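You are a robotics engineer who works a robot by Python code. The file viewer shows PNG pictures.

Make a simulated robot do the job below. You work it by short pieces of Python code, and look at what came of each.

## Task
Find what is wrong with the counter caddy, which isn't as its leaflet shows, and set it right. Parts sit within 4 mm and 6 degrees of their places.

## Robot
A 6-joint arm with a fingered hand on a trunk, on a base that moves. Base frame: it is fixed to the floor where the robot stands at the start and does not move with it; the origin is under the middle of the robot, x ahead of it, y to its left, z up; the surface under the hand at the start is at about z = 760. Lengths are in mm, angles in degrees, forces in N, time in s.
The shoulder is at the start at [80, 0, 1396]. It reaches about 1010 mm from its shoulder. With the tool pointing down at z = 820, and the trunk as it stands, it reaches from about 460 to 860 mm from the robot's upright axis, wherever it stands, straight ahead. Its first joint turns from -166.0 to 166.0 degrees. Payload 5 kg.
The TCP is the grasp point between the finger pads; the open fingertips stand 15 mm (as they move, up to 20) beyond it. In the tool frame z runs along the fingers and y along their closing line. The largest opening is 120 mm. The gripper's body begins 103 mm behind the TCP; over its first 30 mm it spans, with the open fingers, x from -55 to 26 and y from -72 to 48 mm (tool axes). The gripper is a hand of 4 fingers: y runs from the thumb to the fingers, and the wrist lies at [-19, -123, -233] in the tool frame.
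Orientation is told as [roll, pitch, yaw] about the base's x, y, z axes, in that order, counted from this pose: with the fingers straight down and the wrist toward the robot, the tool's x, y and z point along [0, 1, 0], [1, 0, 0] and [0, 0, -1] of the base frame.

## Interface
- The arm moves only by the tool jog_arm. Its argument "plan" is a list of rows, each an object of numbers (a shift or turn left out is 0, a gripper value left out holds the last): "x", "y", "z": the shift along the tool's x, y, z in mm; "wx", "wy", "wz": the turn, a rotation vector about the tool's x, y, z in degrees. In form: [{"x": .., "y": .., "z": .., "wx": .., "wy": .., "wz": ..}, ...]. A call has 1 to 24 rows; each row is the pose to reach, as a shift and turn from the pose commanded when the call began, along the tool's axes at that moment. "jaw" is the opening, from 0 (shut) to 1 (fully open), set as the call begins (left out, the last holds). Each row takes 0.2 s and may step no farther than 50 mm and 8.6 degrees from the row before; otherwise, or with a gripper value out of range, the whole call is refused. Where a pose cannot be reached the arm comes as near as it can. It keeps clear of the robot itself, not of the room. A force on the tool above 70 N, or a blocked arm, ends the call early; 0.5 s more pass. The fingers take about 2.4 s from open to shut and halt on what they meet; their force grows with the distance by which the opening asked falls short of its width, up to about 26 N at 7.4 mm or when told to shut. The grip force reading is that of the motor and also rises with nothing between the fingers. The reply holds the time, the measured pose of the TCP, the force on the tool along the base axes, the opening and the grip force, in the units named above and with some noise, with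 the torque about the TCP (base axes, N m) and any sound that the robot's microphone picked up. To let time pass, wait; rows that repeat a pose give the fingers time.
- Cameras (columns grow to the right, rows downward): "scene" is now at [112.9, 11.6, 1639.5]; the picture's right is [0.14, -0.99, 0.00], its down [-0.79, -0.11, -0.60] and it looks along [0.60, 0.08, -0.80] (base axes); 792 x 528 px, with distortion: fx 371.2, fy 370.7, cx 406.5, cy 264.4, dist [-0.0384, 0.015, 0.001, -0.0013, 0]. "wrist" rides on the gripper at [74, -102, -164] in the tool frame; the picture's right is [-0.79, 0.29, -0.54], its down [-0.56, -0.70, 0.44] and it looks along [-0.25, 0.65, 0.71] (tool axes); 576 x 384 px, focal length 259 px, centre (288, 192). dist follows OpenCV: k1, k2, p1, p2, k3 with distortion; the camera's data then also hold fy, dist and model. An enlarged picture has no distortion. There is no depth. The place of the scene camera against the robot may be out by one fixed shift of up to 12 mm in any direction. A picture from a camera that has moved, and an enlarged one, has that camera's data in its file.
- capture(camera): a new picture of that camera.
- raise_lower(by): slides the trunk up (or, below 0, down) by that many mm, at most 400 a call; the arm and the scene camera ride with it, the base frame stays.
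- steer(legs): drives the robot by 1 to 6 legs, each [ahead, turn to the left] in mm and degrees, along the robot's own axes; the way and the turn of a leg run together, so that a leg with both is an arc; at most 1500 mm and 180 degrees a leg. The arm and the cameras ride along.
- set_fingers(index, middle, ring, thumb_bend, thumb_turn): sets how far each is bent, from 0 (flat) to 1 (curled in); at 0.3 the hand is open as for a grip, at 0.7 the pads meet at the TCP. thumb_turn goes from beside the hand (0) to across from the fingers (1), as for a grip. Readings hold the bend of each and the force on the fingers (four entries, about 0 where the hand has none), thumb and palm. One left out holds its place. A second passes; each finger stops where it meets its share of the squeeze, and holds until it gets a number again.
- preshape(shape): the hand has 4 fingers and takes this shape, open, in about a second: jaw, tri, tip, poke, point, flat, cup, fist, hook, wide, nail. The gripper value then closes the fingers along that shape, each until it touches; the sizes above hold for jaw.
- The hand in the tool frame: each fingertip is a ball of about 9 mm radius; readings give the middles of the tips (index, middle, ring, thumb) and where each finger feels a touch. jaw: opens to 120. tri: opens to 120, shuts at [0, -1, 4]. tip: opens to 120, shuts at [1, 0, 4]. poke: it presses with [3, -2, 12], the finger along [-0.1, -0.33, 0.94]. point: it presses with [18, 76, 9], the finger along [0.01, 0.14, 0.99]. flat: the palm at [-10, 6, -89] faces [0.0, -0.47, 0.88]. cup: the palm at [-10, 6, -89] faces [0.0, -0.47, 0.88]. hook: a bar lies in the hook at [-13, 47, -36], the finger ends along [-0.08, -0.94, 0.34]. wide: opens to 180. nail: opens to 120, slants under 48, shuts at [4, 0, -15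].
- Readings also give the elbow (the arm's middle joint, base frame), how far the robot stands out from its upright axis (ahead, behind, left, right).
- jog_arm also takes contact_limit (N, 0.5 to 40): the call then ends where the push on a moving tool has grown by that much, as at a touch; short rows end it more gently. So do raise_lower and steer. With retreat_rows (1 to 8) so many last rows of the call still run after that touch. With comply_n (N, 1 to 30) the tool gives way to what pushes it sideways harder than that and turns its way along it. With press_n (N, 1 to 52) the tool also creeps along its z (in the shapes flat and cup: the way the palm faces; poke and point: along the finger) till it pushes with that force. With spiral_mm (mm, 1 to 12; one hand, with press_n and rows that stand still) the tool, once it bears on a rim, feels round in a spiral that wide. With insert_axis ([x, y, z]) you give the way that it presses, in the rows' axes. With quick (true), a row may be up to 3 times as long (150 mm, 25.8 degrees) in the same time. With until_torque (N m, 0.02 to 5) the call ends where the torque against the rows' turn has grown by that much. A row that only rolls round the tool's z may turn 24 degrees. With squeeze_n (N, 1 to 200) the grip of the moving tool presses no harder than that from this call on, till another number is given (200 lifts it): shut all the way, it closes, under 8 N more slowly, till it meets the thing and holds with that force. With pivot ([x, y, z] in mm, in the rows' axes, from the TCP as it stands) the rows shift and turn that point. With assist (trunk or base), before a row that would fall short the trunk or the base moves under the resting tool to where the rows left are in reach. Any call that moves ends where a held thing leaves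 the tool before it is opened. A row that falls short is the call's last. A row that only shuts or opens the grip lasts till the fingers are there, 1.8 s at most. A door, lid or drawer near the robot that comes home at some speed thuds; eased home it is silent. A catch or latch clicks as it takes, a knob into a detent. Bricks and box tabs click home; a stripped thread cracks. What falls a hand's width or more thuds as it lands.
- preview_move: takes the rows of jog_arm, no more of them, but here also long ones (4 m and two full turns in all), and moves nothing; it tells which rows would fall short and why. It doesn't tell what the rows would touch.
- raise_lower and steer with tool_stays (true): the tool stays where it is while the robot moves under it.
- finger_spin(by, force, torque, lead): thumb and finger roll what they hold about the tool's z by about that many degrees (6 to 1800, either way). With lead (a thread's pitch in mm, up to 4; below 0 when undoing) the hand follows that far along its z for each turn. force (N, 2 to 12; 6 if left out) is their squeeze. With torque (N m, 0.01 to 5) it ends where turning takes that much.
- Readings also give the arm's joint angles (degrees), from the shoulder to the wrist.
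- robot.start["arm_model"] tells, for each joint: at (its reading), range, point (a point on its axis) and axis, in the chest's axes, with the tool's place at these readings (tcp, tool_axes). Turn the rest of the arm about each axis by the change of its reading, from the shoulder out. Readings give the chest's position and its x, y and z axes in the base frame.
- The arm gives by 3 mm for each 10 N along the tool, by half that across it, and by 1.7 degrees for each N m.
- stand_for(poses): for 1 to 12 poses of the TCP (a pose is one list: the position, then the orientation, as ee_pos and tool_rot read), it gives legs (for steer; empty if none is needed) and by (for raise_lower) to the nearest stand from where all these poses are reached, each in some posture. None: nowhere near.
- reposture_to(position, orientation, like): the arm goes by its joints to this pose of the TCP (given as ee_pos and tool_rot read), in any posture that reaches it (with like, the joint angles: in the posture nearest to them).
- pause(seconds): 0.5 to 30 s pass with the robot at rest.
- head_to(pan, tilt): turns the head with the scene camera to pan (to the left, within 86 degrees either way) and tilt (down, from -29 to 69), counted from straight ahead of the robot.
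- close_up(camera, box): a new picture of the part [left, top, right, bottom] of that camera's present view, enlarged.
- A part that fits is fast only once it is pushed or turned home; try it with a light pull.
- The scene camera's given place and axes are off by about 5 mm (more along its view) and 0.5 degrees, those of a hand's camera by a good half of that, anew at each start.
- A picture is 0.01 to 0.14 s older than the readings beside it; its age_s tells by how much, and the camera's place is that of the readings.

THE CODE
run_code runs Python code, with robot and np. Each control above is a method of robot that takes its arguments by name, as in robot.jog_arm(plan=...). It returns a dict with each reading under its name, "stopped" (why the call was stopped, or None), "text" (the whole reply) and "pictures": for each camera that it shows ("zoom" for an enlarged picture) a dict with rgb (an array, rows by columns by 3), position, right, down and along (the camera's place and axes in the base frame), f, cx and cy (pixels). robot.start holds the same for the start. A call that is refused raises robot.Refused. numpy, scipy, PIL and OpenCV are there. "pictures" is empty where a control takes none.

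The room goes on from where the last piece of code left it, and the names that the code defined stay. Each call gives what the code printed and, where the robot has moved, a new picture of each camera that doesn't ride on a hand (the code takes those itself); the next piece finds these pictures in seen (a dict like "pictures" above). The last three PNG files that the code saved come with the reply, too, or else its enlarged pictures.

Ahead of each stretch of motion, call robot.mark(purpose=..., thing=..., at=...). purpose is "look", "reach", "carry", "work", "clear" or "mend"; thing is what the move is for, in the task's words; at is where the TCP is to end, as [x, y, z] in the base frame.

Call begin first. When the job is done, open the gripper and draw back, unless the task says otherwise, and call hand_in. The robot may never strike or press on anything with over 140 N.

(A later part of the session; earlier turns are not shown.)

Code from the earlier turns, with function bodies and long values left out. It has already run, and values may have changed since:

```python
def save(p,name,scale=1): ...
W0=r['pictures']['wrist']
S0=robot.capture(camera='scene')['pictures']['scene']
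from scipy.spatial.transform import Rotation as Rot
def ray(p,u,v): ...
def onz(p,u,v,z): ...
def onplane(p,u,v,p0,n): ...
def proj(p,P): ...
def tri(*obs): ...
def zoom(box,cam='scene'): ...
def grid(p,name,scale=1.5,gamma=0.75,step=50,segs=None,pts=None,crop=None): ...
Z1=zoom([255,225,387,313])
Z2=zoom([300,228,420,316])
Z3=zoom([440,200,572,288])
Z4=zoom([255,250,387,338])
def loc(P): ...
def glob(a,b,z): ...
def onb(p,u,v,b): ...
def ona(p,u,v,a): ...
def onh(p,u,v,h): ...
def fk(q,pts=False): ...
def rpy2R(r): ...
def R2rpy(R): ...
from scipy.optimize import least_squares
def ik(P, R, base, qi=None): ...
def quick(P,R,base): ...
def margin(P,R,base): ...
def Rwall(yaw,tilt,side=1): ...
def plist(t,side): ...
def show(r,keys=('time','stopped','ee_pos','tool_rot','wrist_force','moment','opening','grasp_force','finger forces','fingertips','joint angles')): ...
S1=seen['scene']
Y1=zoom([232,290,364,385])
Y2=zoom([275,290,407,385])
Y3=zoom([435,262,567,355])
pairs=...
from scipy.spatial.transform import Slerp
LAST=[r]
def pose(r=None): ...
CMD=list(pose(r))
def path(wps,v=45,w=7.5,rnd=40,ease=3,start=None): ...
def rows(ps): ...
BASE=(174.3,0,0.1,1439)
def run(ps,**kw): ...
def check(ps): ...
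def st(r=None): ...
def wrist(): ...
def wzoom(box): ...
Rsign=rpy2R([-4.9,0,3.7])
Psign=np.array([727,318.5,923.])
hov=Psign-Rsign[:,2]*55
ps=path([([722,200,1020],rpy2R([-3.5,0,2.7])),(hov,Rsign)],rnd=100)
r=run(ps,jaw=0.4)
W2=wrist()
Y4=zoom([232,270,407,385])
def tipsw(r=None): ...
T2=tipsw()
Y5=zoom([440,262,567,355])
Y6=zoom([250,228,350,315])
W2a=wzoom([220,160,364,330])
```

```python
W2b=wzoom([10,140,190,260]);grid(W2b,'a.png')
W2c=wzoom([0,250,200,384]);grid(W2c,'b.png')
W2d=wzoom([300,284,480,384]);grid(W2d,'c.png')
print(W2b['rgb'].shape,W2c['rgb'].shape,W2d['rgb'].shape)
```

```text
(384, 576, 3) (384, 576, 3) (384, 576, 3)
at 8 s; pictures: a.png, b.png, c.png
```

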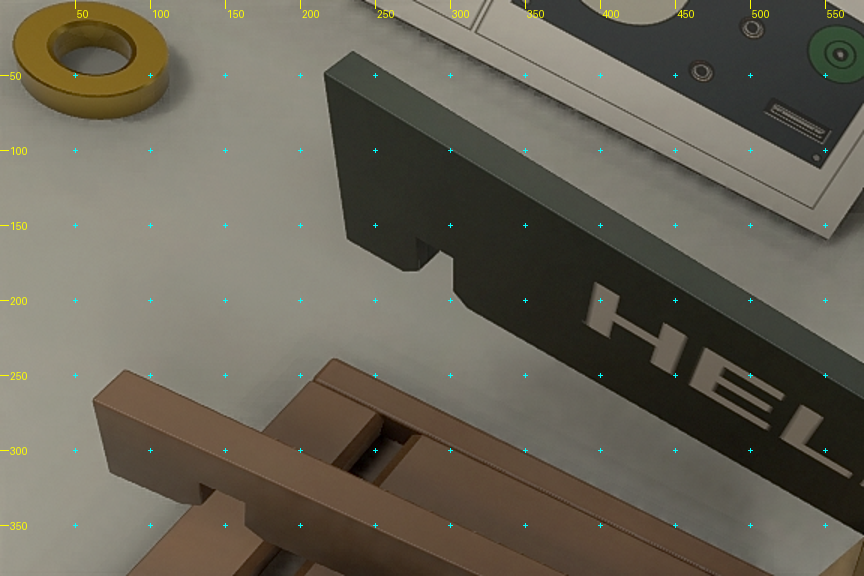

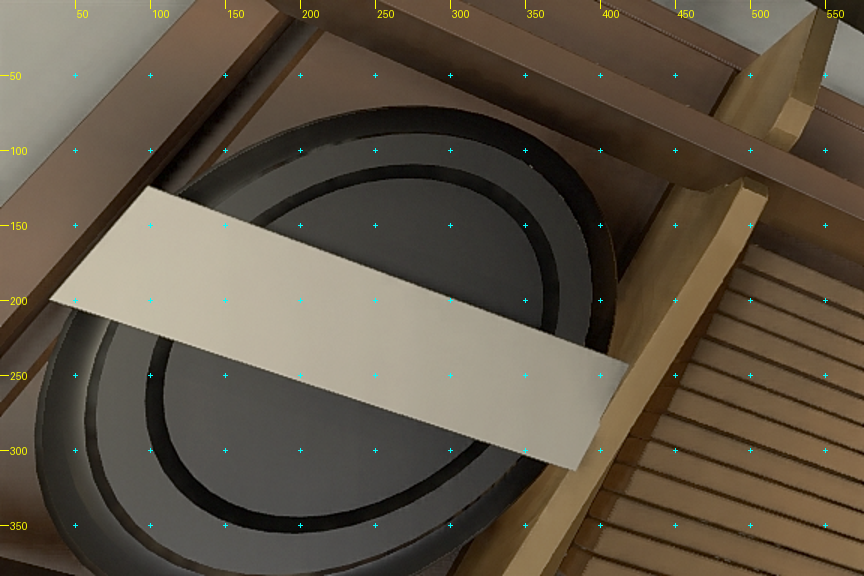

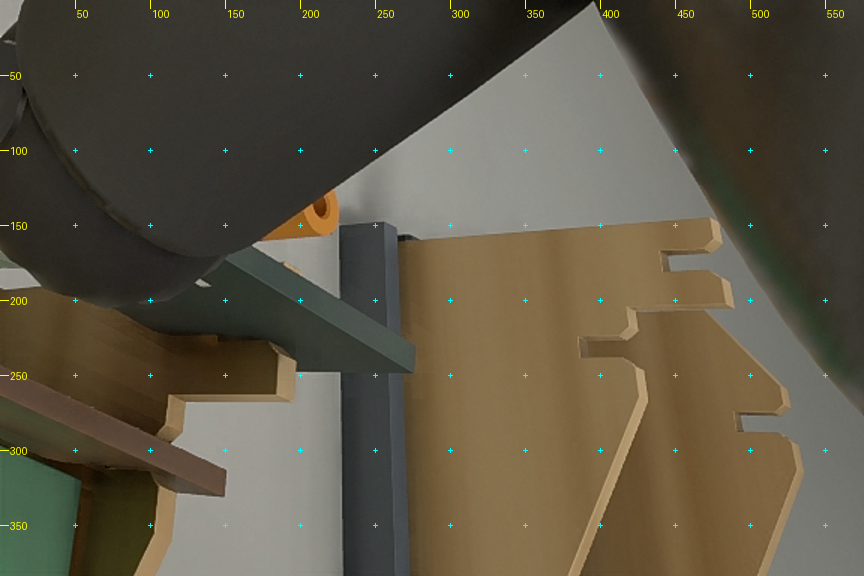

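```python
OBS={k:list(v) for k,v in pairs.items()}
def add(k,p,u,v): OBS.setdefault(k,[]).append((p,u,v))
add('sign L top front',W2b,216,49);add('sign L bot',W2b,231,158);add('sign L top back',W2b,235,34);add('sign L top back',Y1,91,16)
add('brail L top front',W2b,62,267);add('brail L top back',W2b,83,246);add('brail L bot',W2b,73,314)
add('BLtop',W2b,222,238)
add('bail FL',W2c,33,199);add('bail BL',W2c,99,123)
add('sign R top front',W2d,276,248);add('sign R top back',W2d,276,229);add('brail R top front',W2d,149,331);add('brail R top back',W2d,151,313)
add('green BL',W2,262.5,341);add('stir BR',W2,244,340)
add('BRtop',W0,141/2-.25,363/2-.25)
add('rack FLbot',W0,376/2-.25,577/2-.25);add('rack FLbot',Y5,146,487)
add('rack FRbot',Y5,669,456);add('rack FRtop',Y5,684,434)
add('rack BLtop',Z3,98,222);add('rack BLtop',Y5,102,164);add('rack BLtop',W0,446/2-.25,386/2-.25);add('rack BLtop',W2d,257,148)
add('rack BLbot',Z3,93,251);add('rack BLbot',Y5,98,188);add('rack BLbot',W2d,226,150)
add('rack BRtop',Z3,577,198);add('rack BRtop',Y5,585,138)
add('rack FLtop',Z3,149,489);add('rack FLtop',Y5,151,467)
add('rwall top',Y5,166,21);add('rwall front',Y5,198,382)
add('leaf BR',Z3,83,189);add('leaf BR',Y5,87,120);add('leaf BR',W0,446/2-.25,358/2-.25)
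add('leaf BL',Y6,445,389);add('leaf BL',W2a,80,100)
add('leaf TL',S1,292.3,191.7);add('leaf TL',S0,307.7,138.7);add('leaf TL',W2,327.5,27)
add('green hole',Z2,751,321);add('green hole',W0,169/2-.25,522/2-.25);add('green hole',Y2,783,317)
del OBS['BLtop']
KNOWN=[(Y6,446.5,275,T2[1],1.5),(Y6,497,266.5,T2[2],1.5),(Y6,393,276,T2[0],2.5),(W2a,276,119,T2[0],2.5),(W2a,322,149,T2[1],1.5)]
TABLE=['FRbot','FLbot','rack FLbot','rack FRbot','rack BLbot']
def iswrist(p): return p['position'][2]<1500
def stkey(p): return tuple(np.round(np.array(p['position'])/3).astype(int))
CAL={'s':np.zeros(6),'w':np.zeros(6)};STN={}
def corr(p,c=None,s=None):
    c=CAL['w' if iswrist(p) else 's'] if c is None else c
    s=STN.get(stkey(p),np.zeros(6)) if s is None else s
    c=c+s
    M=np.array([p['right'],p['down'],p['along']]).T
    M2=M@Rot.from_rotvec(np.radians(c[3:])).as_matrix()
    q=dict(p);q['position']=np.array(p['position'])+M@c[:3];q['right'],q['down'],q['along']=M2.T
    return q
def BA(verbose=True):
    names=[k for k in OBS if len({stkey(o[0]) for o in OBS[k]})>1]
    sts=sorted({stkey(o[0]) for k in names for o in OBS[k]}|{stkey(o[0]) for o in KNOWN})
    X0=np.array([tri(*OBS[k])[0] for k in names])
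    def prep(p,u,v):
        o,d=ray(p,u,v);M=np.array([p['right'],p['down'],p['along']]).T
        return o,M,M.T@d,int(iswrist(p)),sts.index(stkey(p)),(1.0 if p['f']>500 else .7)/p['f']
    D=[(i,)+prep(*o) for i,k in enumerate(names) for o in OBS[k]]+[(-1,)+prep(*o[:3]) for o in KNOWN]
    idx=np.array([d[0] for d in D]);Os=np.array([d[1] for d in D]);Ms=np.array([d[2] for d in D]);ds=np.array([d[3] for d in D]);iw=np.array([d[4] for d in D]);si=np.array([d[5] for d in D]);sg=np.array([d[6] for d in D])
    nk=len(KNOWN);KX=np.array([o[3] for o in KNOWN]);ks=np.array([o[4] for o in KNOWN]);ti=[names.index(k) for k in TABLE if k in names]
    def un(x): return x[:12].reshape(2,6),x[12],x[13:13+6*len(sts)].reshape(-1,6),x[13+6*len(sts):].reshape(-1,3)
    def f(x,raw=False):
        c,zt,s,X=un(x);cc=c[iw]+s[si]
        P=X[idx].copy();P[-nk:]=KX
        L=np.einsum('nji,nj->ni',Ms,P-Os)-cc[:,:3]
        L=Rot.from_rotvec(-np.radians(cc[:,3:])).apply(L)
        e=(L[:,:2]/L[:,2:]-ds[:,:2]/ds[:,2:])
        if raw: return e*L[:,2:]
        w=sg.copy();w[-nk:]=ks/L[-nk:,2]
        return np.r_[(e/w[:,None]).ravel(),c[0]/[7,7,9,.4,.4,.4],c[1]/[2.5,2.5,3,.3,.3,.3],(s/[.5,.5,.5,.06,.06,.06]).ravel(),(X[ti,2]-zt)/.7,(zt-760)/4]
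    x=np.r_[CAL['s'],CAL['w'],760,np.zeros(6*len(sts)),X0.ravel()]
    s=least_squares(f,x,loss='soft_l1',f_scale=2,x_scale='jac')
    c,zt,ss,X=un(s.x);CAL['s'],CAL['w']=c[0],c[1];STN.update(dict(zip(sts,ss)))
    e=np.linalg.norm(f(s.x,True),axis=1)
    cov=np.linalg.inv(s.jac.T@s.jac);sd=np.sqrt(np.diag(cov))
    print('scene',np.round(c[0],2).tolist(),'\nwrist',np.round(c[1],2).tolist(),'table',round(zt,1),'cost',round(s.cost,1),'known res',e[-nk:])
    sx=sd[13+6*len(sts):].reshape(-1,3)
    if verbose:
        for i,k in enumerate(names): print(k,X[i],loc(X[i]),'res',e[idx==i],'sd',sx[i])
    return dict(zip(names,X)),zt
PT,ZT=BA()
```

```text
scene [0.13, -3.77, -2.19, 0.1, 0.12, -0.17] 
wrist [-0.41, -1.3, 1.93, 0.17, 0.17, 0.11] table 761.5 cost 19.6 known res [0.8 0.1 1.4 2.1 0.4]
FRtop [602.5 118.4 785.5] [ 4.1 -3.  25.5] res [0.3 0.3] sd [2.1 1.3 3.6]
FRbot [603.2 118.6 761.5] [ 4.8 -3.   1.5] res [0.1 0.1] sd [1.6 1.2 2.1]
BRtop [764.7 140.9 784.7] [167.9  -2.4  24.7] res [0.1 0.1 0.2] sd [2.  1.2 2.8]
FLtop [558.3 455.3 781.7] [  5.2 336.7  21.7] res [0. 0.] sd [2.  2.  3.7]
FLbot [557.6 454.6 761.6] [  4.4 336.1   1.6] res [0.4 0.3] sd [1.6 1.6 2.1]
frail L top front [574.2 457.  844.5] [ 21.2 336.3  84.5] res [0. 0.] sd [1.9 1.9 3.4]
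frail L top back [579.9 458.4 843.5] [ 27.1 336.9  83.5] res [0.1 0.1] sd [2.  1.9 3.4]
frail L bot [574.3 457.1 805.2] [ 21.3 336.3  45.2] res [0.2 0.2] sd [2.  2.  3.6]
frail R top front [618.7 124.9 846.4] [21.1  1.2 86.4] res [0. 0.] sd [2.1 1.2 3.3]
frail R top back [623.9 125.6 847. ] [26.3  1.2 87. ] res [0.1 0.1] sd [2.1 1.2 3.3]
frail R bot [618.6 124.9 806.6] [20.9  1.3 46.6] res [0.1 0.1] sd [2.1 1.2 3.5]
brail L top front [667.1 471.3 886. ] [115.1 338.1 126. ] res [0.2 0.2 0. ] sd [1.4 1.1 2. ]
brail L top back [672.9 472.5 885.1] [121.1 338.5 125.1] res [0.5 0.3 0.1] sd [1.4 1.1 2.1]
brail L bot [667.4 471.6 845.8] [115.5 338.3  85.8] res [0.1 0.2 0.1] sd [1.4 1.1 2.1]
brail R top front [712.5 139.7 885.7] [116.    3.4 125.7] res [0.3 0.  0.2] sd [1.4 1.  1.6]
brail R top back [718.  140.6 885.8] [121.5   3.6 125.8] res [0.1 0.1 0.1] sd [1.4 1.  1.6]
brail R bot [712.1 139.7 847.5] [115.6   3.5  87.5] res [0.3 0.3] sd [2.4 1.2 3.5]
sign L top front [716.2 482.8 912.2] [165.3 342.9 152.2] res [0.2 0.2 0. ] sd [1.6 1.2 2.4]
sign L bot [719.5 477.6 851. ] [167.9 337.3  91. ] res [0.1 0.1 0. ] sd [1.6 1.2 2.4]
sign R top front [736.7 150.1 943.9] [141.4  10.4 183.9] res [0.1 0.1 0.1] sd [1.3 1.  1.5]
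sign R top back [742.4 150.9 943.9] [147.2  10.5 183.9] res [0.2 0.3 0.2] sd [1.3 1.  1.5]
sign R bot [739.1 144.6 884.1] [142.9   4.7 124.1] res [0.1 0.1] sd [2.5 1.2 3.4]
green FL [613.6 230.5 859.7] [ 30.1 106.6  99.7] res [0. 0.] sd [2.  1.3 3.2]
green BL [694.6 242.3 858.6] [111.9 107.5  98.6] res [0.3 0.2 1. ] sd [1.4 1.  1.8]
stir FR [613.1 247.7 845.1] [ 31.9 123.6  85.1] res [0.3 0.3] sd [2.  1.3 3.3]
stir FL [601.3 331.9 845.3] [ 31.4 208.6  85.3] res [0.2 0.2] sd [2.  1.5 3.3]
stir BR [689.  258.  848.5] [108.5 123.7  88.5] res [0.1 0.8 2. ] sd [1.5 1.  2. ]
bail FL [618.2 435.  864.7] [ 61.9 308.6 104.7] res [0.  0.1 0. ] sd [1.3 1.  1.8]
bail BL [636.2 437.4 865.1] [ 80.  308.6 105.1] res [0.1 0.1 0. ] sd [1.3 1.  1.8]
div front top R [580.  337.8 844.8] [ 11.1 217.3  84.8] res [0.1 0.1] sd [1.9 1.5 3.3]
div top R [681.1 354.3 883.6] [113.5 220.3 123.6] res [0.2 0.2] sd [2.2 1.6 3.4]
post R [733.  161.4 922.2] [139.2  22.2 162.2] res [0.1 0.1] sd [2.4 1.2 3.2]
wall top R [705.7 155.4 887.4] [111.4  19.8 127.4] res [0. 0.] sd [2.3 1.2 3.3]
wall front top [607.6 139.8 845.1] [12.  17.4 85.1] res [0.2 0.2] sd [2.  1.2 3.3]
rack FLbot [720.3 -71.4 761.4] [  95.6 -206.9    1.4] res [0.3 0.2 0.9 0.2] sd [1.8 1.5 2.1]
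rack FRbot [ 773.1 -320.7  761.6] [ 114.7 -461.     1.6] res [0.1 0.1 0.2] sd [2.3 2.3 2.1]
rack FRtop [ 773.5 -320.7  784.3] [ 115.  -461.    24.3] res [0.1 0.1 0.1] sd [3.  2.4 4.1]
rwall top [883.  -53.2 915.3] [ 259.3 -210.6  155.3] res [0.  0.1 0.1] sd [3.1 1.4 3.5]
rwall front [737.4 -84.3 841.1] [ 110.8 -222.    81.1] res [0.2 0.1 0.1] sd [2.4 1.5 3.4]
sign L top back [721.1 482.8 913.8] [170.3 342.3 153.8] res [0.1 0.3] sd [1.9 1.4 3.1]
rack BLtop [885.  -36.3 785.5] [ 263.5 -194.1   25.5] res [0.2 0.2 1.6 0.2] sd [2.  1.5 2.1]
rack BLbot [885.6 -36.3 761.4] [ 264.1 -194.2    1.4] res [0.2 0.2 0. ] sd [2.  1.6 2. ]
rack BRtop [ 938.  -285.4  785.6] [ 282.8 -448.    25.6] res [0. 0.] sd [4.4 2.7 5. ]
rack FLtop [720.  -70.8 784.4] [  95.4 -206.3   24.4] res [0.1 0.1] sd [2.8 1.5 4.1]
leaf BR [926.1 -27.4 764.6] [ 305.4 -190.7    4.6] res [0.5 0.1 3.1] sd [4.1 1.6 5. ]
leaf BL [832.9 380.9 764.7] [267.4 226.4   4.7] res [0.1 0.2] sd [2.  1.2 2.7]
leaf TL [ 978.4  413.6 1025.8] [416.  239.4 265.8] res [1.1 1.1 0. ] sd [3.4 1.3 2.2]
green hole [681.4  53.2 815.9] [ 73.6 -78.2  55.9] res [0.2 0.4 0.1] sd [1.7 1.2 2.5]
at 8 s; pictures: none, as the robot has not moved
```

```python
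th=np.radians(7.65);A=np.array([np.cos(th),np.sin(th),0]);B=np.array([-np.sin(th),np.cos(th),0]);O=np.array([602.8,118.5,760.])
Rsign=rpy2R([-5.3,-2.2,3.7]);Ctop=np.array([729.1,316.6,928.2])
Pg=Ctop+Rsign[:,2]*14+Rsign[:,0]*5
print(Pg,loc(Pg),Rsign.T*100)
robot.mark(purpose='reach',thing='sign of the counter caddy',at=Pg.tolist())
ps=path([(Pg,Rsign)],v=22,ease=2);check(ps)
r=run(ps,jaw=0.22);st()
W3=wrist();grid(W3,'a.png',2)
r=run([(Pg,Rsign)],jaw=0,squeeze_n=20);st();print(r['text'])
W4=wrist();grid(W4,'b.png',2)
Y7=zoom([232,255,407,385]);grid(Y7,'c.png')
```

```text
[729.4 320.3 913.8] [152.4 183.2 153.8] [[ -6.1  99.4  -9.2]
 [ 99.7   6.4   3.8]
 [  4.4  -9.  -99.5]]
5 rows, min margin 22.5
t 9.8 P [727.9 320.7 912.7] rpy [-5.6, -2.4, 3.8] dP [-1.5  0.4 -1.1] dR [-0.3 -0.2  0.1] F [-0.4, -0.2, 0.1] M [0.03, 0.02, -0.03] open 24.1 gf 0.2 ff [0.1, 0.1, 0.0, 0.0, 0.1, 0.0] 
 tips [[7.9, 23.0, 5.8], [-14.5, 21.3, 4.4], [-34.8, 22.7, 0.2], [0.3, -23.9, 4.2]] bend [0.61, 0.61, 0.61, 0.62, 1.0] q [-42.5, 13.9, 0.0, 97.5, -27.5, -82.4, 33.5]
t 11.1 P [728.2 320.7 912.8] rpy [-5.7, -2.2, 3.8] dP [-1.2  0.4 -1. ] dR [-0.4 -0.   0.1] F [0.9, -0.2, 0.2] M [-0.07, 0.01, 0.16] open 1.5 gf 19.7 ff [8.0, 4.0, 4.3, 0.0, 15.1, 0.0] 
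 tips [[8.6, 9.3, 5.1], [-15.7, 10.4, 5.5], [-35.0, 9.8, 0.7], [0.3, -9.9, 3.3]] bend [0.7, 0.7, 0.69, 0.7, 1.0] q [-42.5, 14.0, 0.0, 97.5, -27.5, -82.4, 33.3]
  >> touch: [[8.1, 2.8, 5.8], [-14.8, 2.6, 5.7], [-36.0, 3.2, 1.4], [0.3, -3.2, 4.6]]
time: 11.1
ee_pos: [728.2, 320.7, 912.8]
tool_rot: [-5.7, -2.2, 3.8]
wrist_force: [0.9, -0.2, 0.2]
mean force: [0.7, -0.34, 0.08]
moment: [-0.07, 0.01, 0.16]
opening: 1.5
grasp_force: 19.7
shape: jaw
bend: [0.7, 0.7, 0.69, 0.7, 1.0]
finger forces: [8.0, 4.0, 4.3, 0.0, 15.1, 0.0]
fingertips: [[8.6, 9.3, 5.1], [-15.7, 10.4, 5.5], [-35.0, 9.8, 0.7], [0.3, -9.9, 3.3]]
touch: [[8.1, 2.8, 5.8], [-14.8, 2.6, 5.7], [-36.0, 3.2, 1.4], [0.3, -3.2, 4.6]]
joint angles: [-42.5, 14.0, 0.0, 97.5, -27.5, -82.4, 33.3]
elbow: [352.9, 91.0, 1051.4]
joints allow a turn about the tool's z of: [70.0, -180.0]
trunk travel left (down, up): [-718.0, 122.0]
robot x, y, heading: [174.8, 0.3, 0.2]
stands out: [615.0, 296.0, 421.0, 338.0]
chest position: [174.1, 0.9, 1438.9]
chest axes: [[1.0, 0.0015, -0.0002], [-0.0015, 1.0, -0.0001], [0.0002, 0.0001, 1.0]]
head pan, tilt: [8.0, 53.0]
at 11 s; pictures: scene, a.png, b.png, c.png
```

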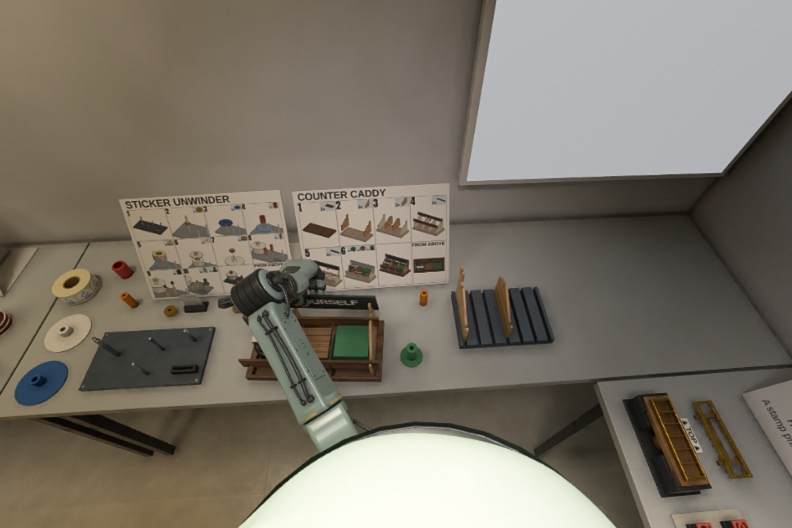

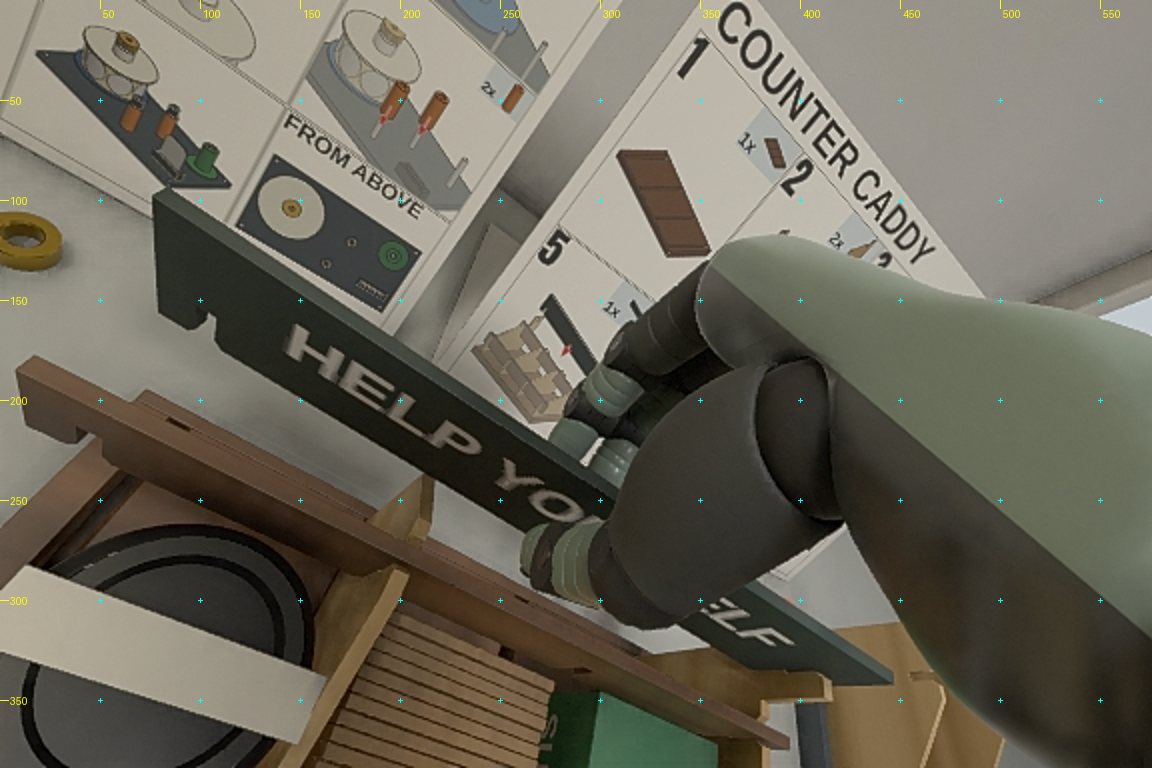

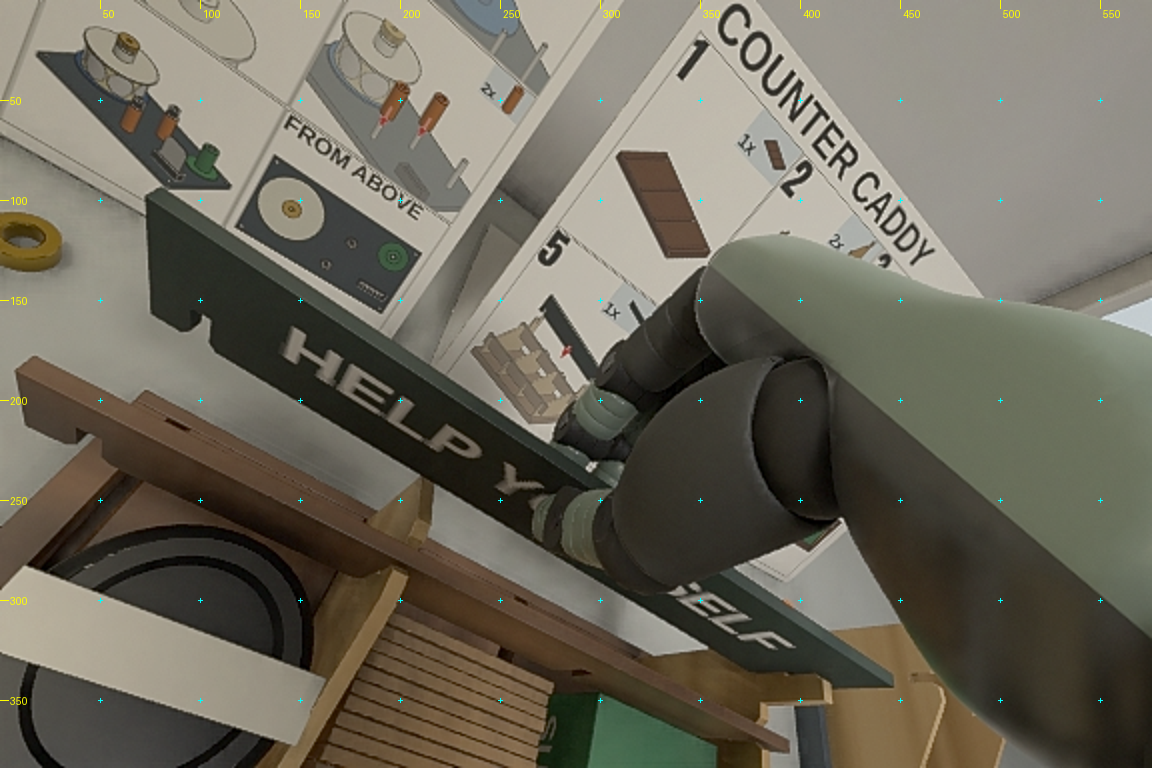

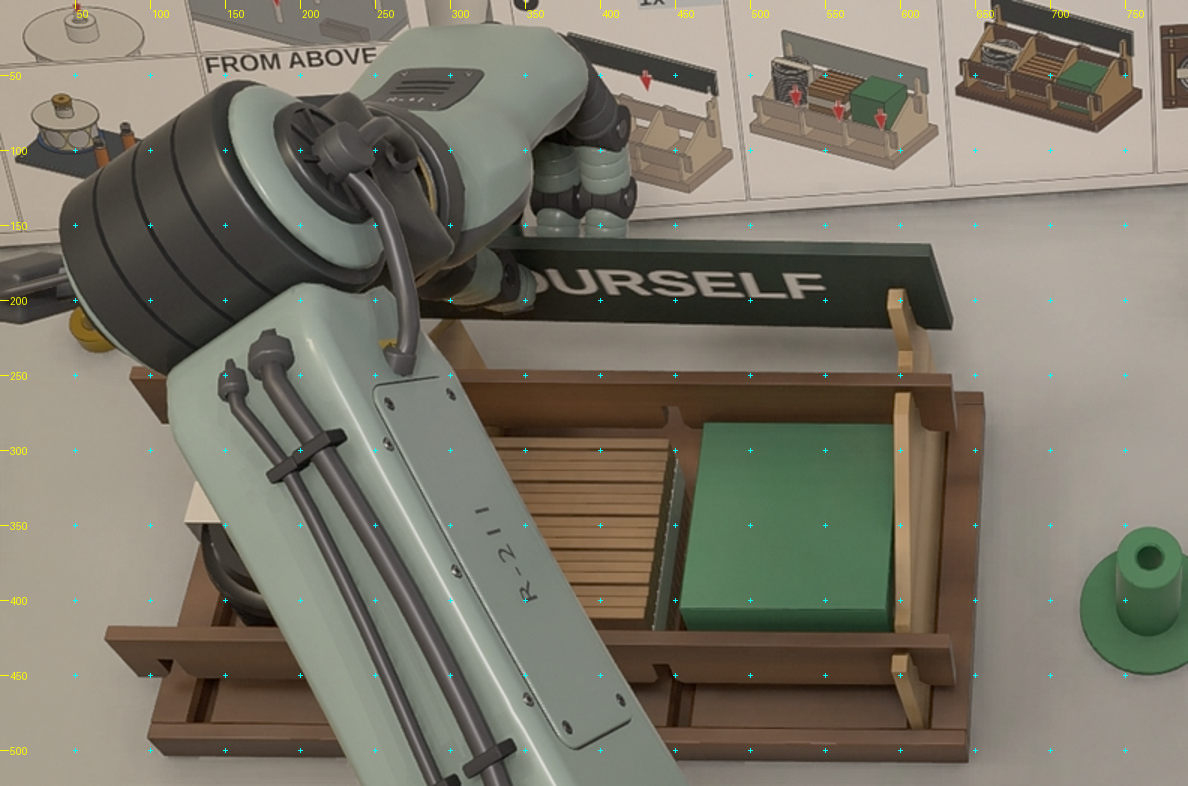

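```python
for k in ('sign R top front','sign R top back','sign R bot','post R','wall top R','wall front top','div front top R','div top R','FRtop','FLtop','BRtop','frail L top front','frail R top front','brail L top front','brail R top front'): print(k,loc(PT[k]))
Rc=rpy2R([0,0,7.65])
P1=glob(141.5,175.5,182.5-14+10);P2=glob(141.5,174.5,182.5-14+55)
robot.mark(purpose='carry',thing='sign of the counter caddy',at=[850,-290,812])
ps=path([(P1,Rc),(P2,Rc)],v=[6,12],w=1.5,rnd=8,ease=1);check(ps)
r=run(ps,contact_limit=8);st()
W5=wrist();grid(W5,'a.png',2)
Y8=zoom([232,255,407,385]);grid(Y8,'b.png')
```

```text
sign R top front [137.   13.5 183.9]
sign R top back [142.7  13.5 183.9]
sign R bot [138.5   7.7 124.1]
post R [134.8  25.2 162.2]
wall top R [106.9  22.9 127.4]
wall front top [ 7.6 20.4 85.1]
div front top R [  6.6 220.3  84.8]
div top R [109.  223.3 123.6]
FRtop [-0.3 -0.  25.5]
FLtop [  0.7 339.7  21.7]
BRtop [163.5   0.6  24.7]
frail L top front [ 16.7 339.3  84.5]
frail R top front [16.6  4.3 86.4]
brail L top front [110.6 341.1 126. ]
brail R top front [111.5   6.4 125.7]
10 rows, min margin 23.3
STOPPED stopped in row 8: the force on the tool changed by as much as was asked; the commanded pose now lies on the row's line, as far along as the tool got
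t 13.7 P [718.7 309.5 948.1] rpy [-0.2, 0.1, 7.4] dP [0. 0. 0.] dR [0. 0. 0.] F [-0.2, -1.1, -1.7] M [0.04, 0.0, 0.1] open 0.4 gf 19.9 ff [10.9, 4.9, 3.3, 0.0, 18.9, 0.0] 
 tips [[8.6, 9.3, 5.1], [-13.9, 9.0, 5.3], [-35.6, 7.8, 0.4], [0.3, -9.9, 3.3]] bend [0.7, 0.7, 0.7, 0.7, 1.0] q [-38.4, 12.5, 0.0, 106.6, -18.2, -86.5, 26.6]
  >> touch: [[8.0, 2.8, 5.5], [-14.8, 2.1, 4.7], [-35.3, 2.0, 0.1], [-0.1, -2.5, 2.6]]
  >> stopped in row 8: the force on the tool changed by as much as was asked; the commanded pose now lies on the row's line, as far along as the tool got
at 14 s; pictures: scene, a.png, b.png
```

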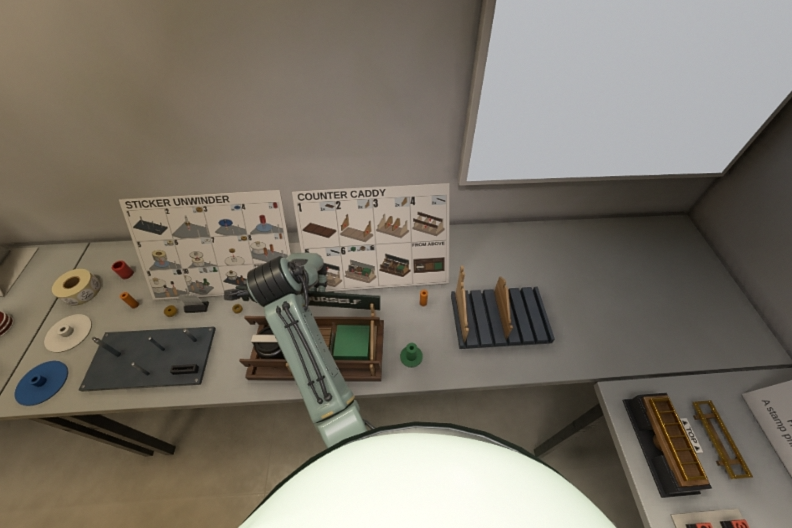

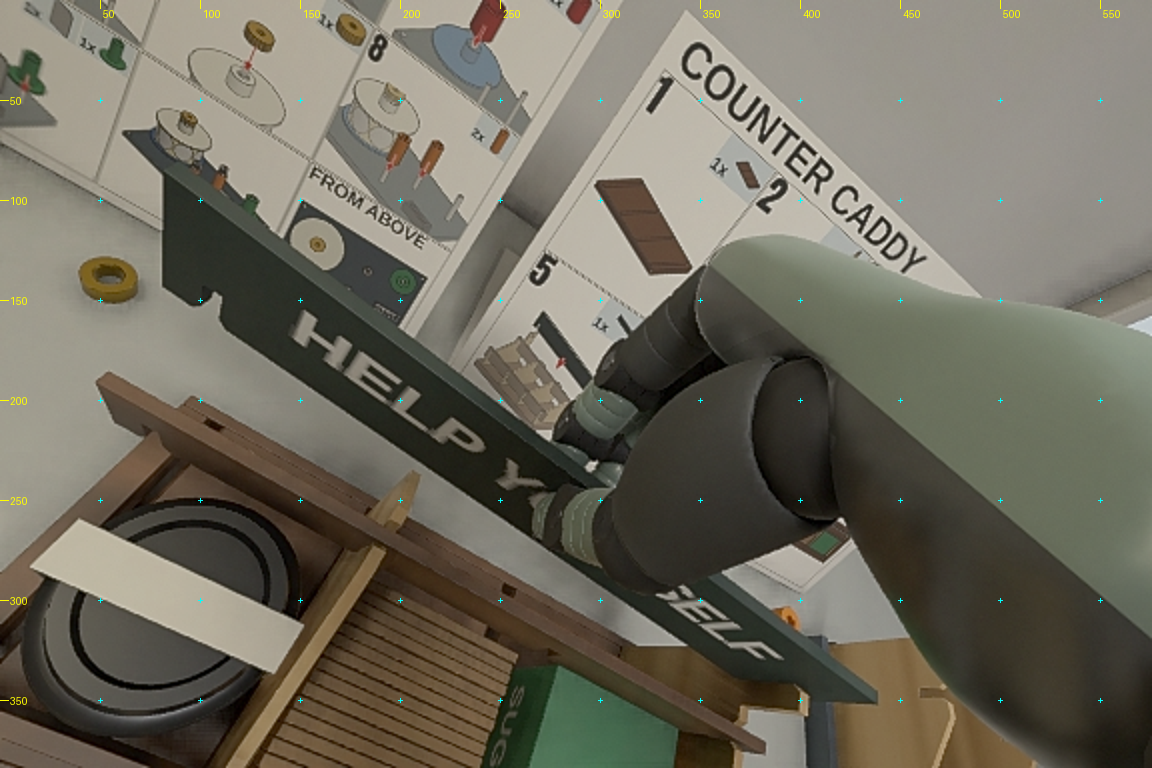

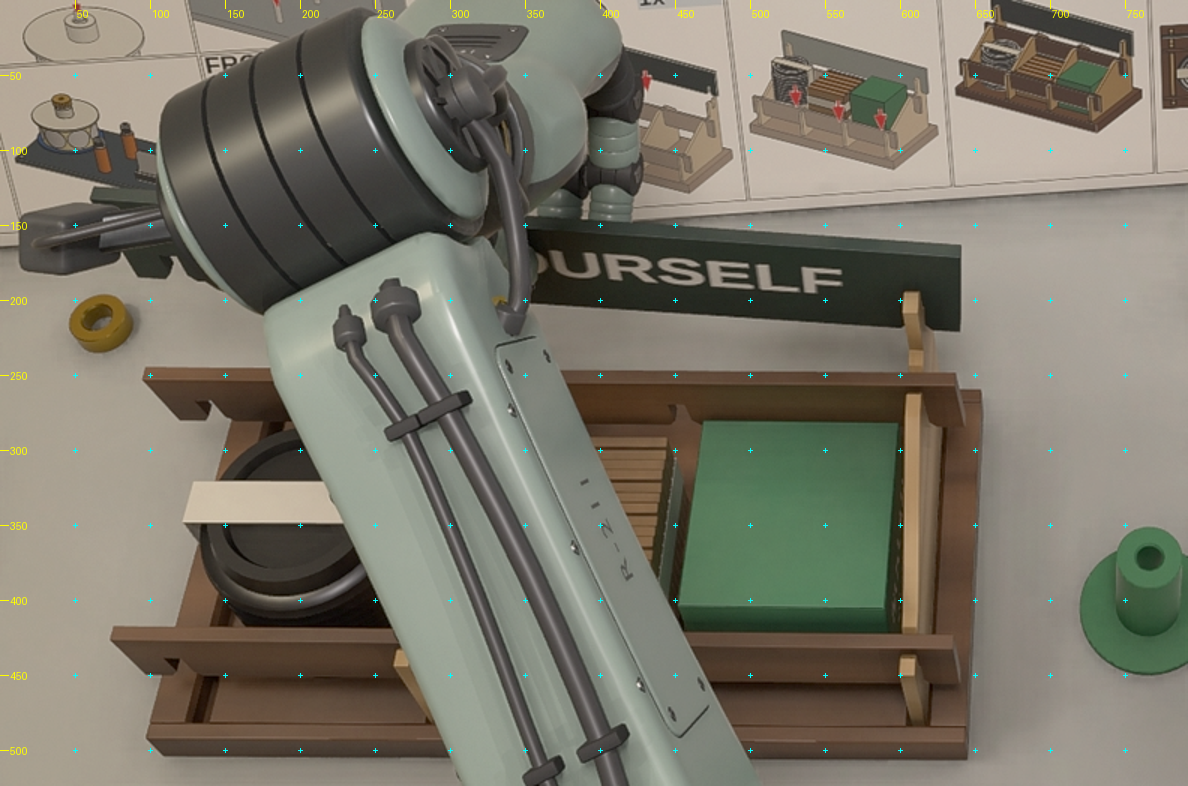

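```python
Y9=zoom([330,288,400,345]);grid(Y9,'a.png')
W5a=wzoom([350,300,460,384]);grid(W5a,'b.png',2)
Y10=zoom([275,290,407,385]);
a=np.dstack([Y2['rgb'].mean(2),Y10['rgb'].mean(2),Y10['rgb'].mean(2)]).astype(np.uint8)
q=dict(Y10);q['rgb']=a;grid(q,'c.png');print(Y10['cx'],Y10['cy'],Y2['cx'],Y2['cy'],Y10['position']-Y2['position'])
```

```text
755.9 -140.2 755.9 -140.2 [-0.9 -0.1  0.1]
at 14 s; pictures: a.png, b.png, c.png
```

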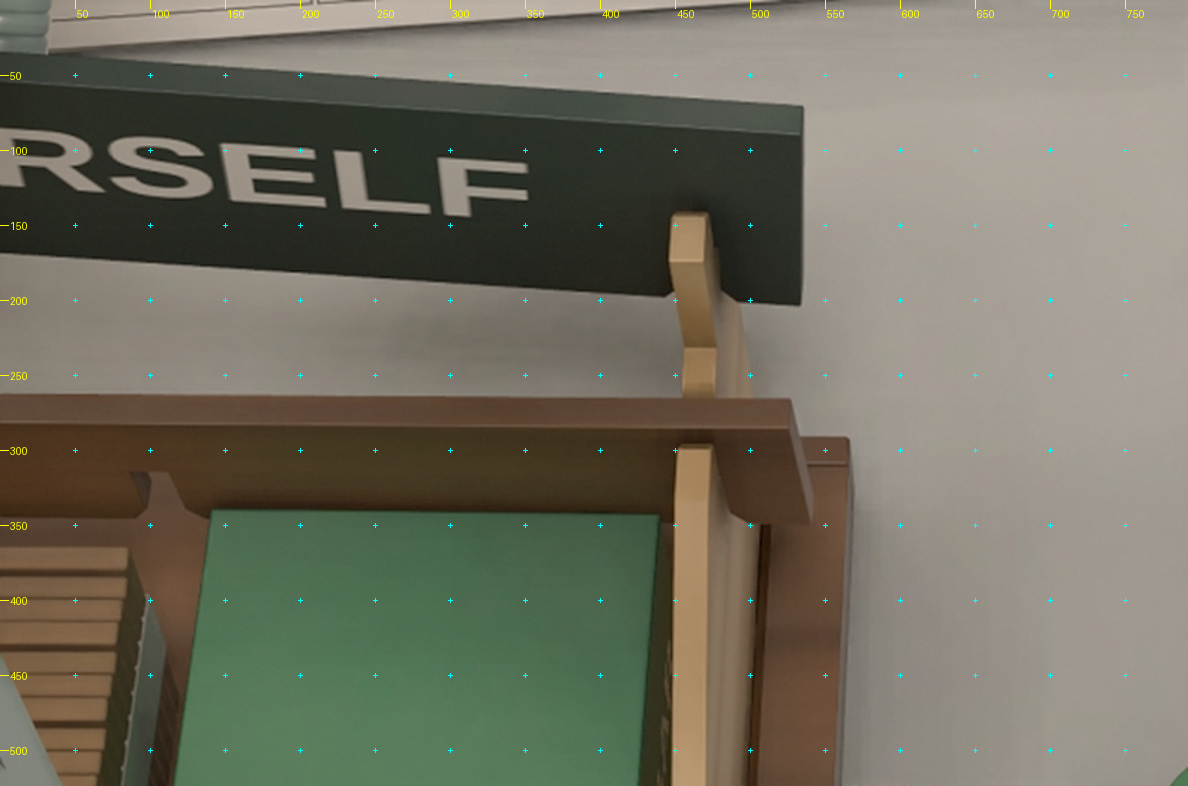

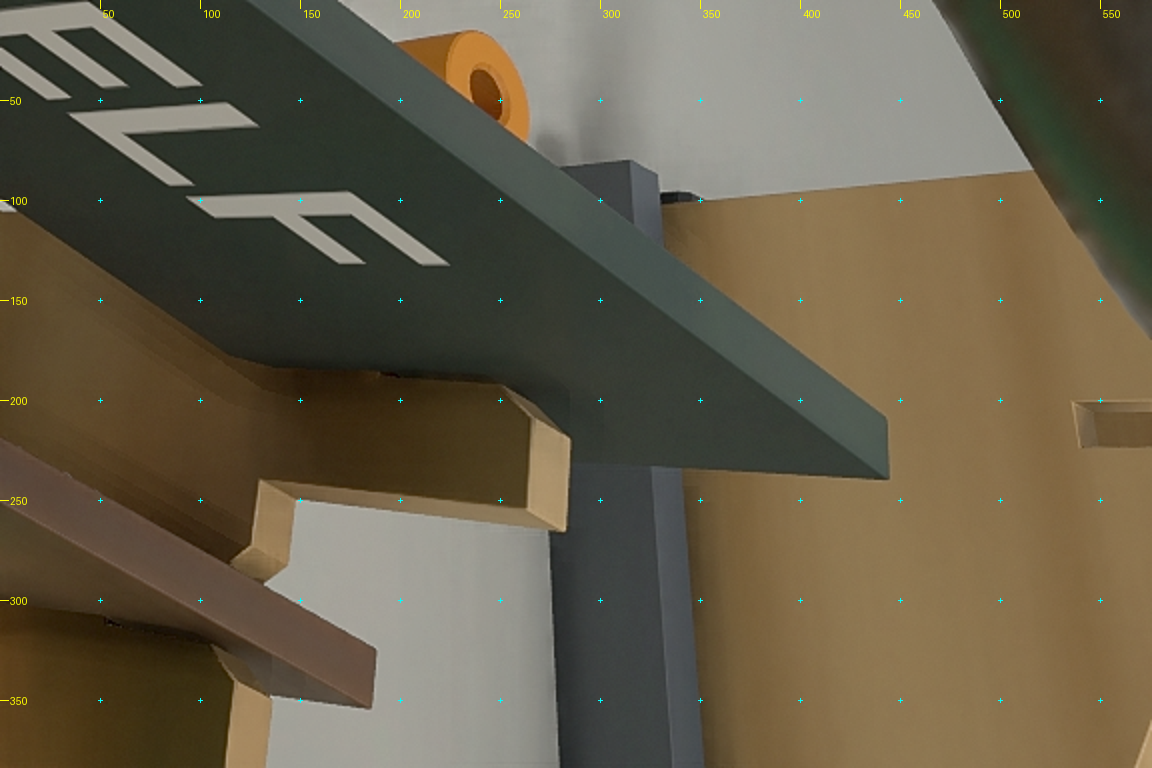

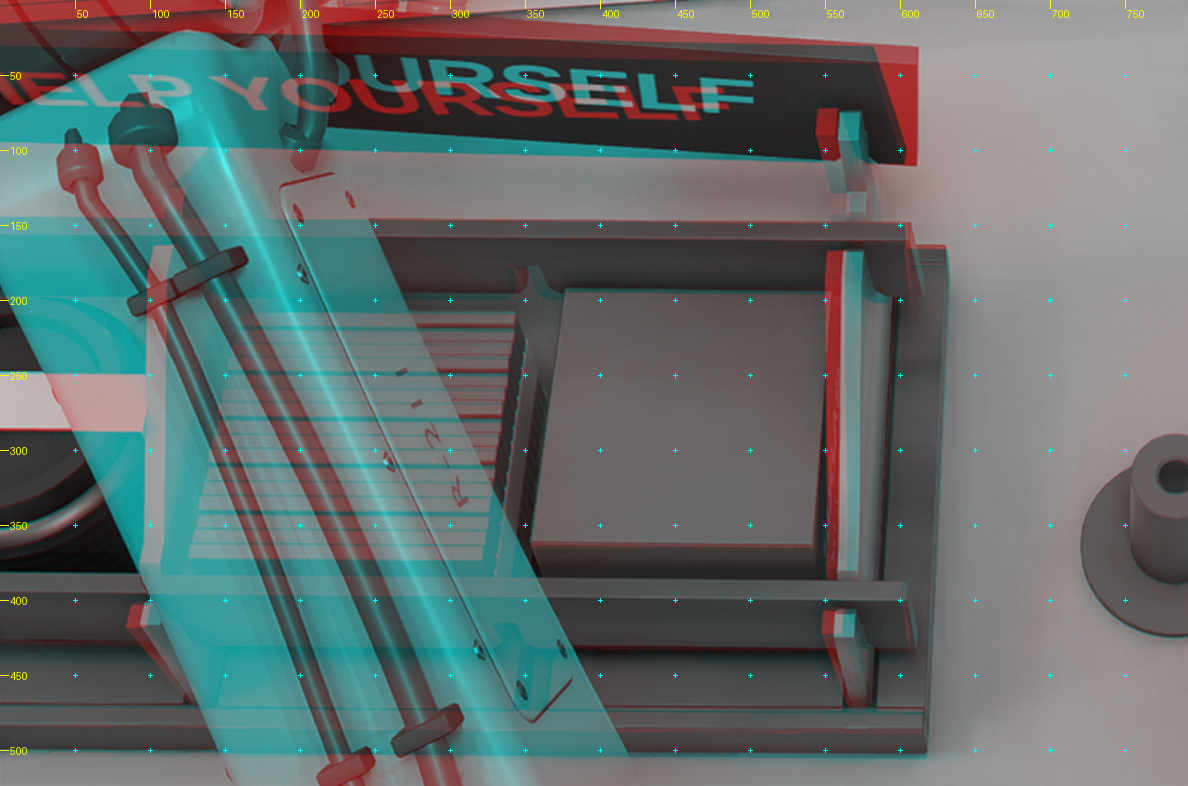

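```python
r=robot.pause(seconds=1.5);LAST[0]=r;print(r['text'][:420])
n=np.cross(PT['sign L top front']-PT['sign R top front'],PT['sign L bot']-PT['sign L top front']);n/=np.linalg.norm(n)
e1=PT['sign R top front']-PT['sign L top front'];print('len',np.linalg.norm(e1));e1/=np.linalg.norm(e1);e2=np.cross(n,e1);e2*=-np.sign(e2[2])
for u,v in [(216,49),(231,158),(268,180),(277,178),(278,158),(302,172),(302,193),(311,204)]:
    X=onplane(corr(W2b),u,v,PT['sign L top front'],n)-PT['sign L top front'];print(u,v,round(X@e1,1),round(X@e2,1))
print('rail')
for u,v in [(62,267),(73,314),(122,336),(133,335),(133,322),(163,336),(163,351),(176,360)]:
    print(u,v,ona(corr(W2b),u,v,loc(PT['brail L top front'])[0]))
print('sign now',loc(tri((corr(Y9),535,89),(corr(W5a),444,239))[0]),loc(tri((corr(Y8),61,134),(corr(W5),81.5,86))[0]),'post',loc(tri((corr(Y9),446,174),(corr(W5a),263,254))[0]),loc(tri((corr(Y9),469,174),(corr(W5a),283,265))[0]))
print('tcp',loc(pose()[0]))
```

```text
time: 15.2
ee_pos: [718.5, 310.7, 949.1]
tool_rot: [-0.2, 0.1, 7.4]
wrist_force: [0.0, -1.3, -2.6]
mean force: [0.26, -0.69, -2.35]
moment: [0.04, 0.0, 0.08]
opening: 0.4
grasp_force: 20.1
shape: jaw
bend: [0.7, 0.7, 0.7, 0.7, 1.0]
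finger forces: [10.8, 5.1, 3.0, 0.0, 18.9, 0.0]
fingertips: [[8.6, 9.3, 5.1], [-13.9, 9.0, 5.3], [-35.6, 7.8, 0.4], [0.3, -9.9, 3.3]]
touch: [[7.6, 4.1, 5.9], [-13.8, 1.8, 4.6], [-35.2, 1.
len 334.8267262830978
216 49 0.0 -0.1
231 158 -0.5 61.6
268 180 10.5 62.2
277 178 13.4 56.8
278 158 14.1 42.1
302 172 21.0 42.2
302 193 21.0 57.3
311 204 23.7 61.8
rail
62 267 [110.6 341.1 126. ]
73 314 [110.6 341.1  87.5]
122 336 [110.6 329.7  87. ]
133 335 [110.6 327.   93.1]
133 322 [110.6 326.8 106. ]
163 336 [110.6 319.9 105.4]
163 351 [110.6 319.8  90.3]
176 360 [110.6 316.5  86.7]
sign now [130.6  -0.5 193.8] [122.6 317.1 239.6] post [119.4  22.9 170.5] [119.5  17.  170.5]
tcp [140.3 175.1 189.1]
at 15 s; pictures: scene
```

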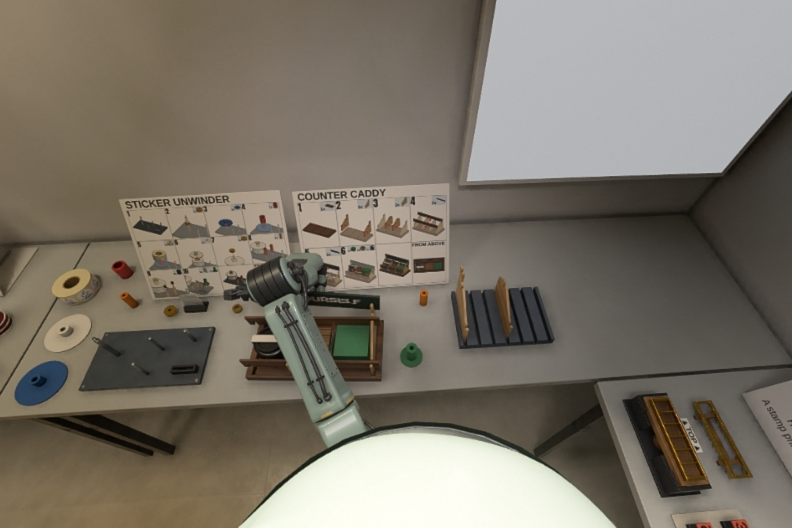

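```python
print(tri((corr(Y9),535,89),(corr(W5a),444,239)))
print(proj(corr(W5a),[PT['rack BLtop'],PT['brail R top front'],PT['sign R top front']]),'seen (315,80) (186,354) (444,239)')
print(proj(corr(Y9),[PT['BRtop'],PT['brail R top front'],PT['green BL']]),'seen (566,292) (527,285) (141,339)')
print(proj(corr(W5),[PT['bail FL'],PT['bail BL'],PT['brail L top front']]),'seen (15.5,283) (39.5,259.5) (48,191.5)')
print(proj(corr(W4),[PT['bail BL'],PT['brail L top front'],PT['brail R top front']]),'seen (12,283) (8,185) (394,376)')
for w in (W4,W5,W5a):
    P,R=w['tcp'];print(R.T@(w['position']-P),R.T@w['along']*100,R.T@w['right']*100,w['age_s'])
print(Y9['position'],Y9['f'],Y9['cx'],Y9['cy'])
```

```text
(array([732.3, 135.4, 953.8]), [0.3, 0.3])
[[315.6  78.9]
 [142.9 321.6]
 [349.8 178.7]] seen (315,80) (186,354) (444,239)
[[567.  295.1]
 [518.7 285. ]
 [140.6 342.8]] seen (566,292) (527,285) (141,339)
[[ 13.  286.6]
 [ 38.3 262. ]
 [ 36.1 189.7]] seen (15.5,283) (39.5,259.5) (48,191.5)
[[  8.7 285.9]
 [  3.1 188.4]
 [393.3 376.9]] seen (12,283) (8,185) (394,376)
[  73.1 -101.1 -164. ] [-25.3  65.5  71.2] [-78.9  28.7 -54.4] 0.041
[  72.5 -101.6 -162.9] [-25.1  65.2  71.5] [-79.   28.9 -54.1] 0.049
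[  72.5 -101.6 -162.9] [-25.1  65.2  71.5] [-79.   28.9 -54.1] 0.049
[ 286.3   11.8 1682.8] 3396.7 776.2 -216.2
at 15 s; pictures: none, as the robot has not moved
```

```python
def intool(p,u,v,y):
    P,R=p['tcp'];X=onplane(corr(p),u,v,P+R[:,1]*y,R[:,1]);return R.T@(X-P)
W6=wrist();W6a=wzoom([60,60,180,180]);W6b=wzoom([350,300,460,384])
grid(W6a,'a.png',2);grid(W6b,'b.png',2)
for w,L,Lb,Rr in [(W3,(76.5,98.5),(79.5,156),(446,341.5)),(W4,(73,99),(75,155.5),(446,342.5)),(W5,(81.5,86),(81.5,143),(438,351))]:
    print([intool(w,*x,-3) for x in (L,Lb,Rr)])
Y11=zoom([232,255,407,385]);grid(Y11,'c.png')
```

```text
[array([157.4,  -3. , -22.7]), array([157.4,  -3. ,  35. ]), array([-164.7,   -3. ,  -20.2])]
[array([159.7,  -3. , -20.1]), array([160.8,  -3. ,  38. ]), array([-166.1,   -3. ,  -19.2])]
[array([155.3,  -3. , -31.6]), array([156.6,  -3. ,  21.2]), array([-186.9,   -3. ,    3.7])]
at 15 s; pictures: a.png, b.png, c.png
```

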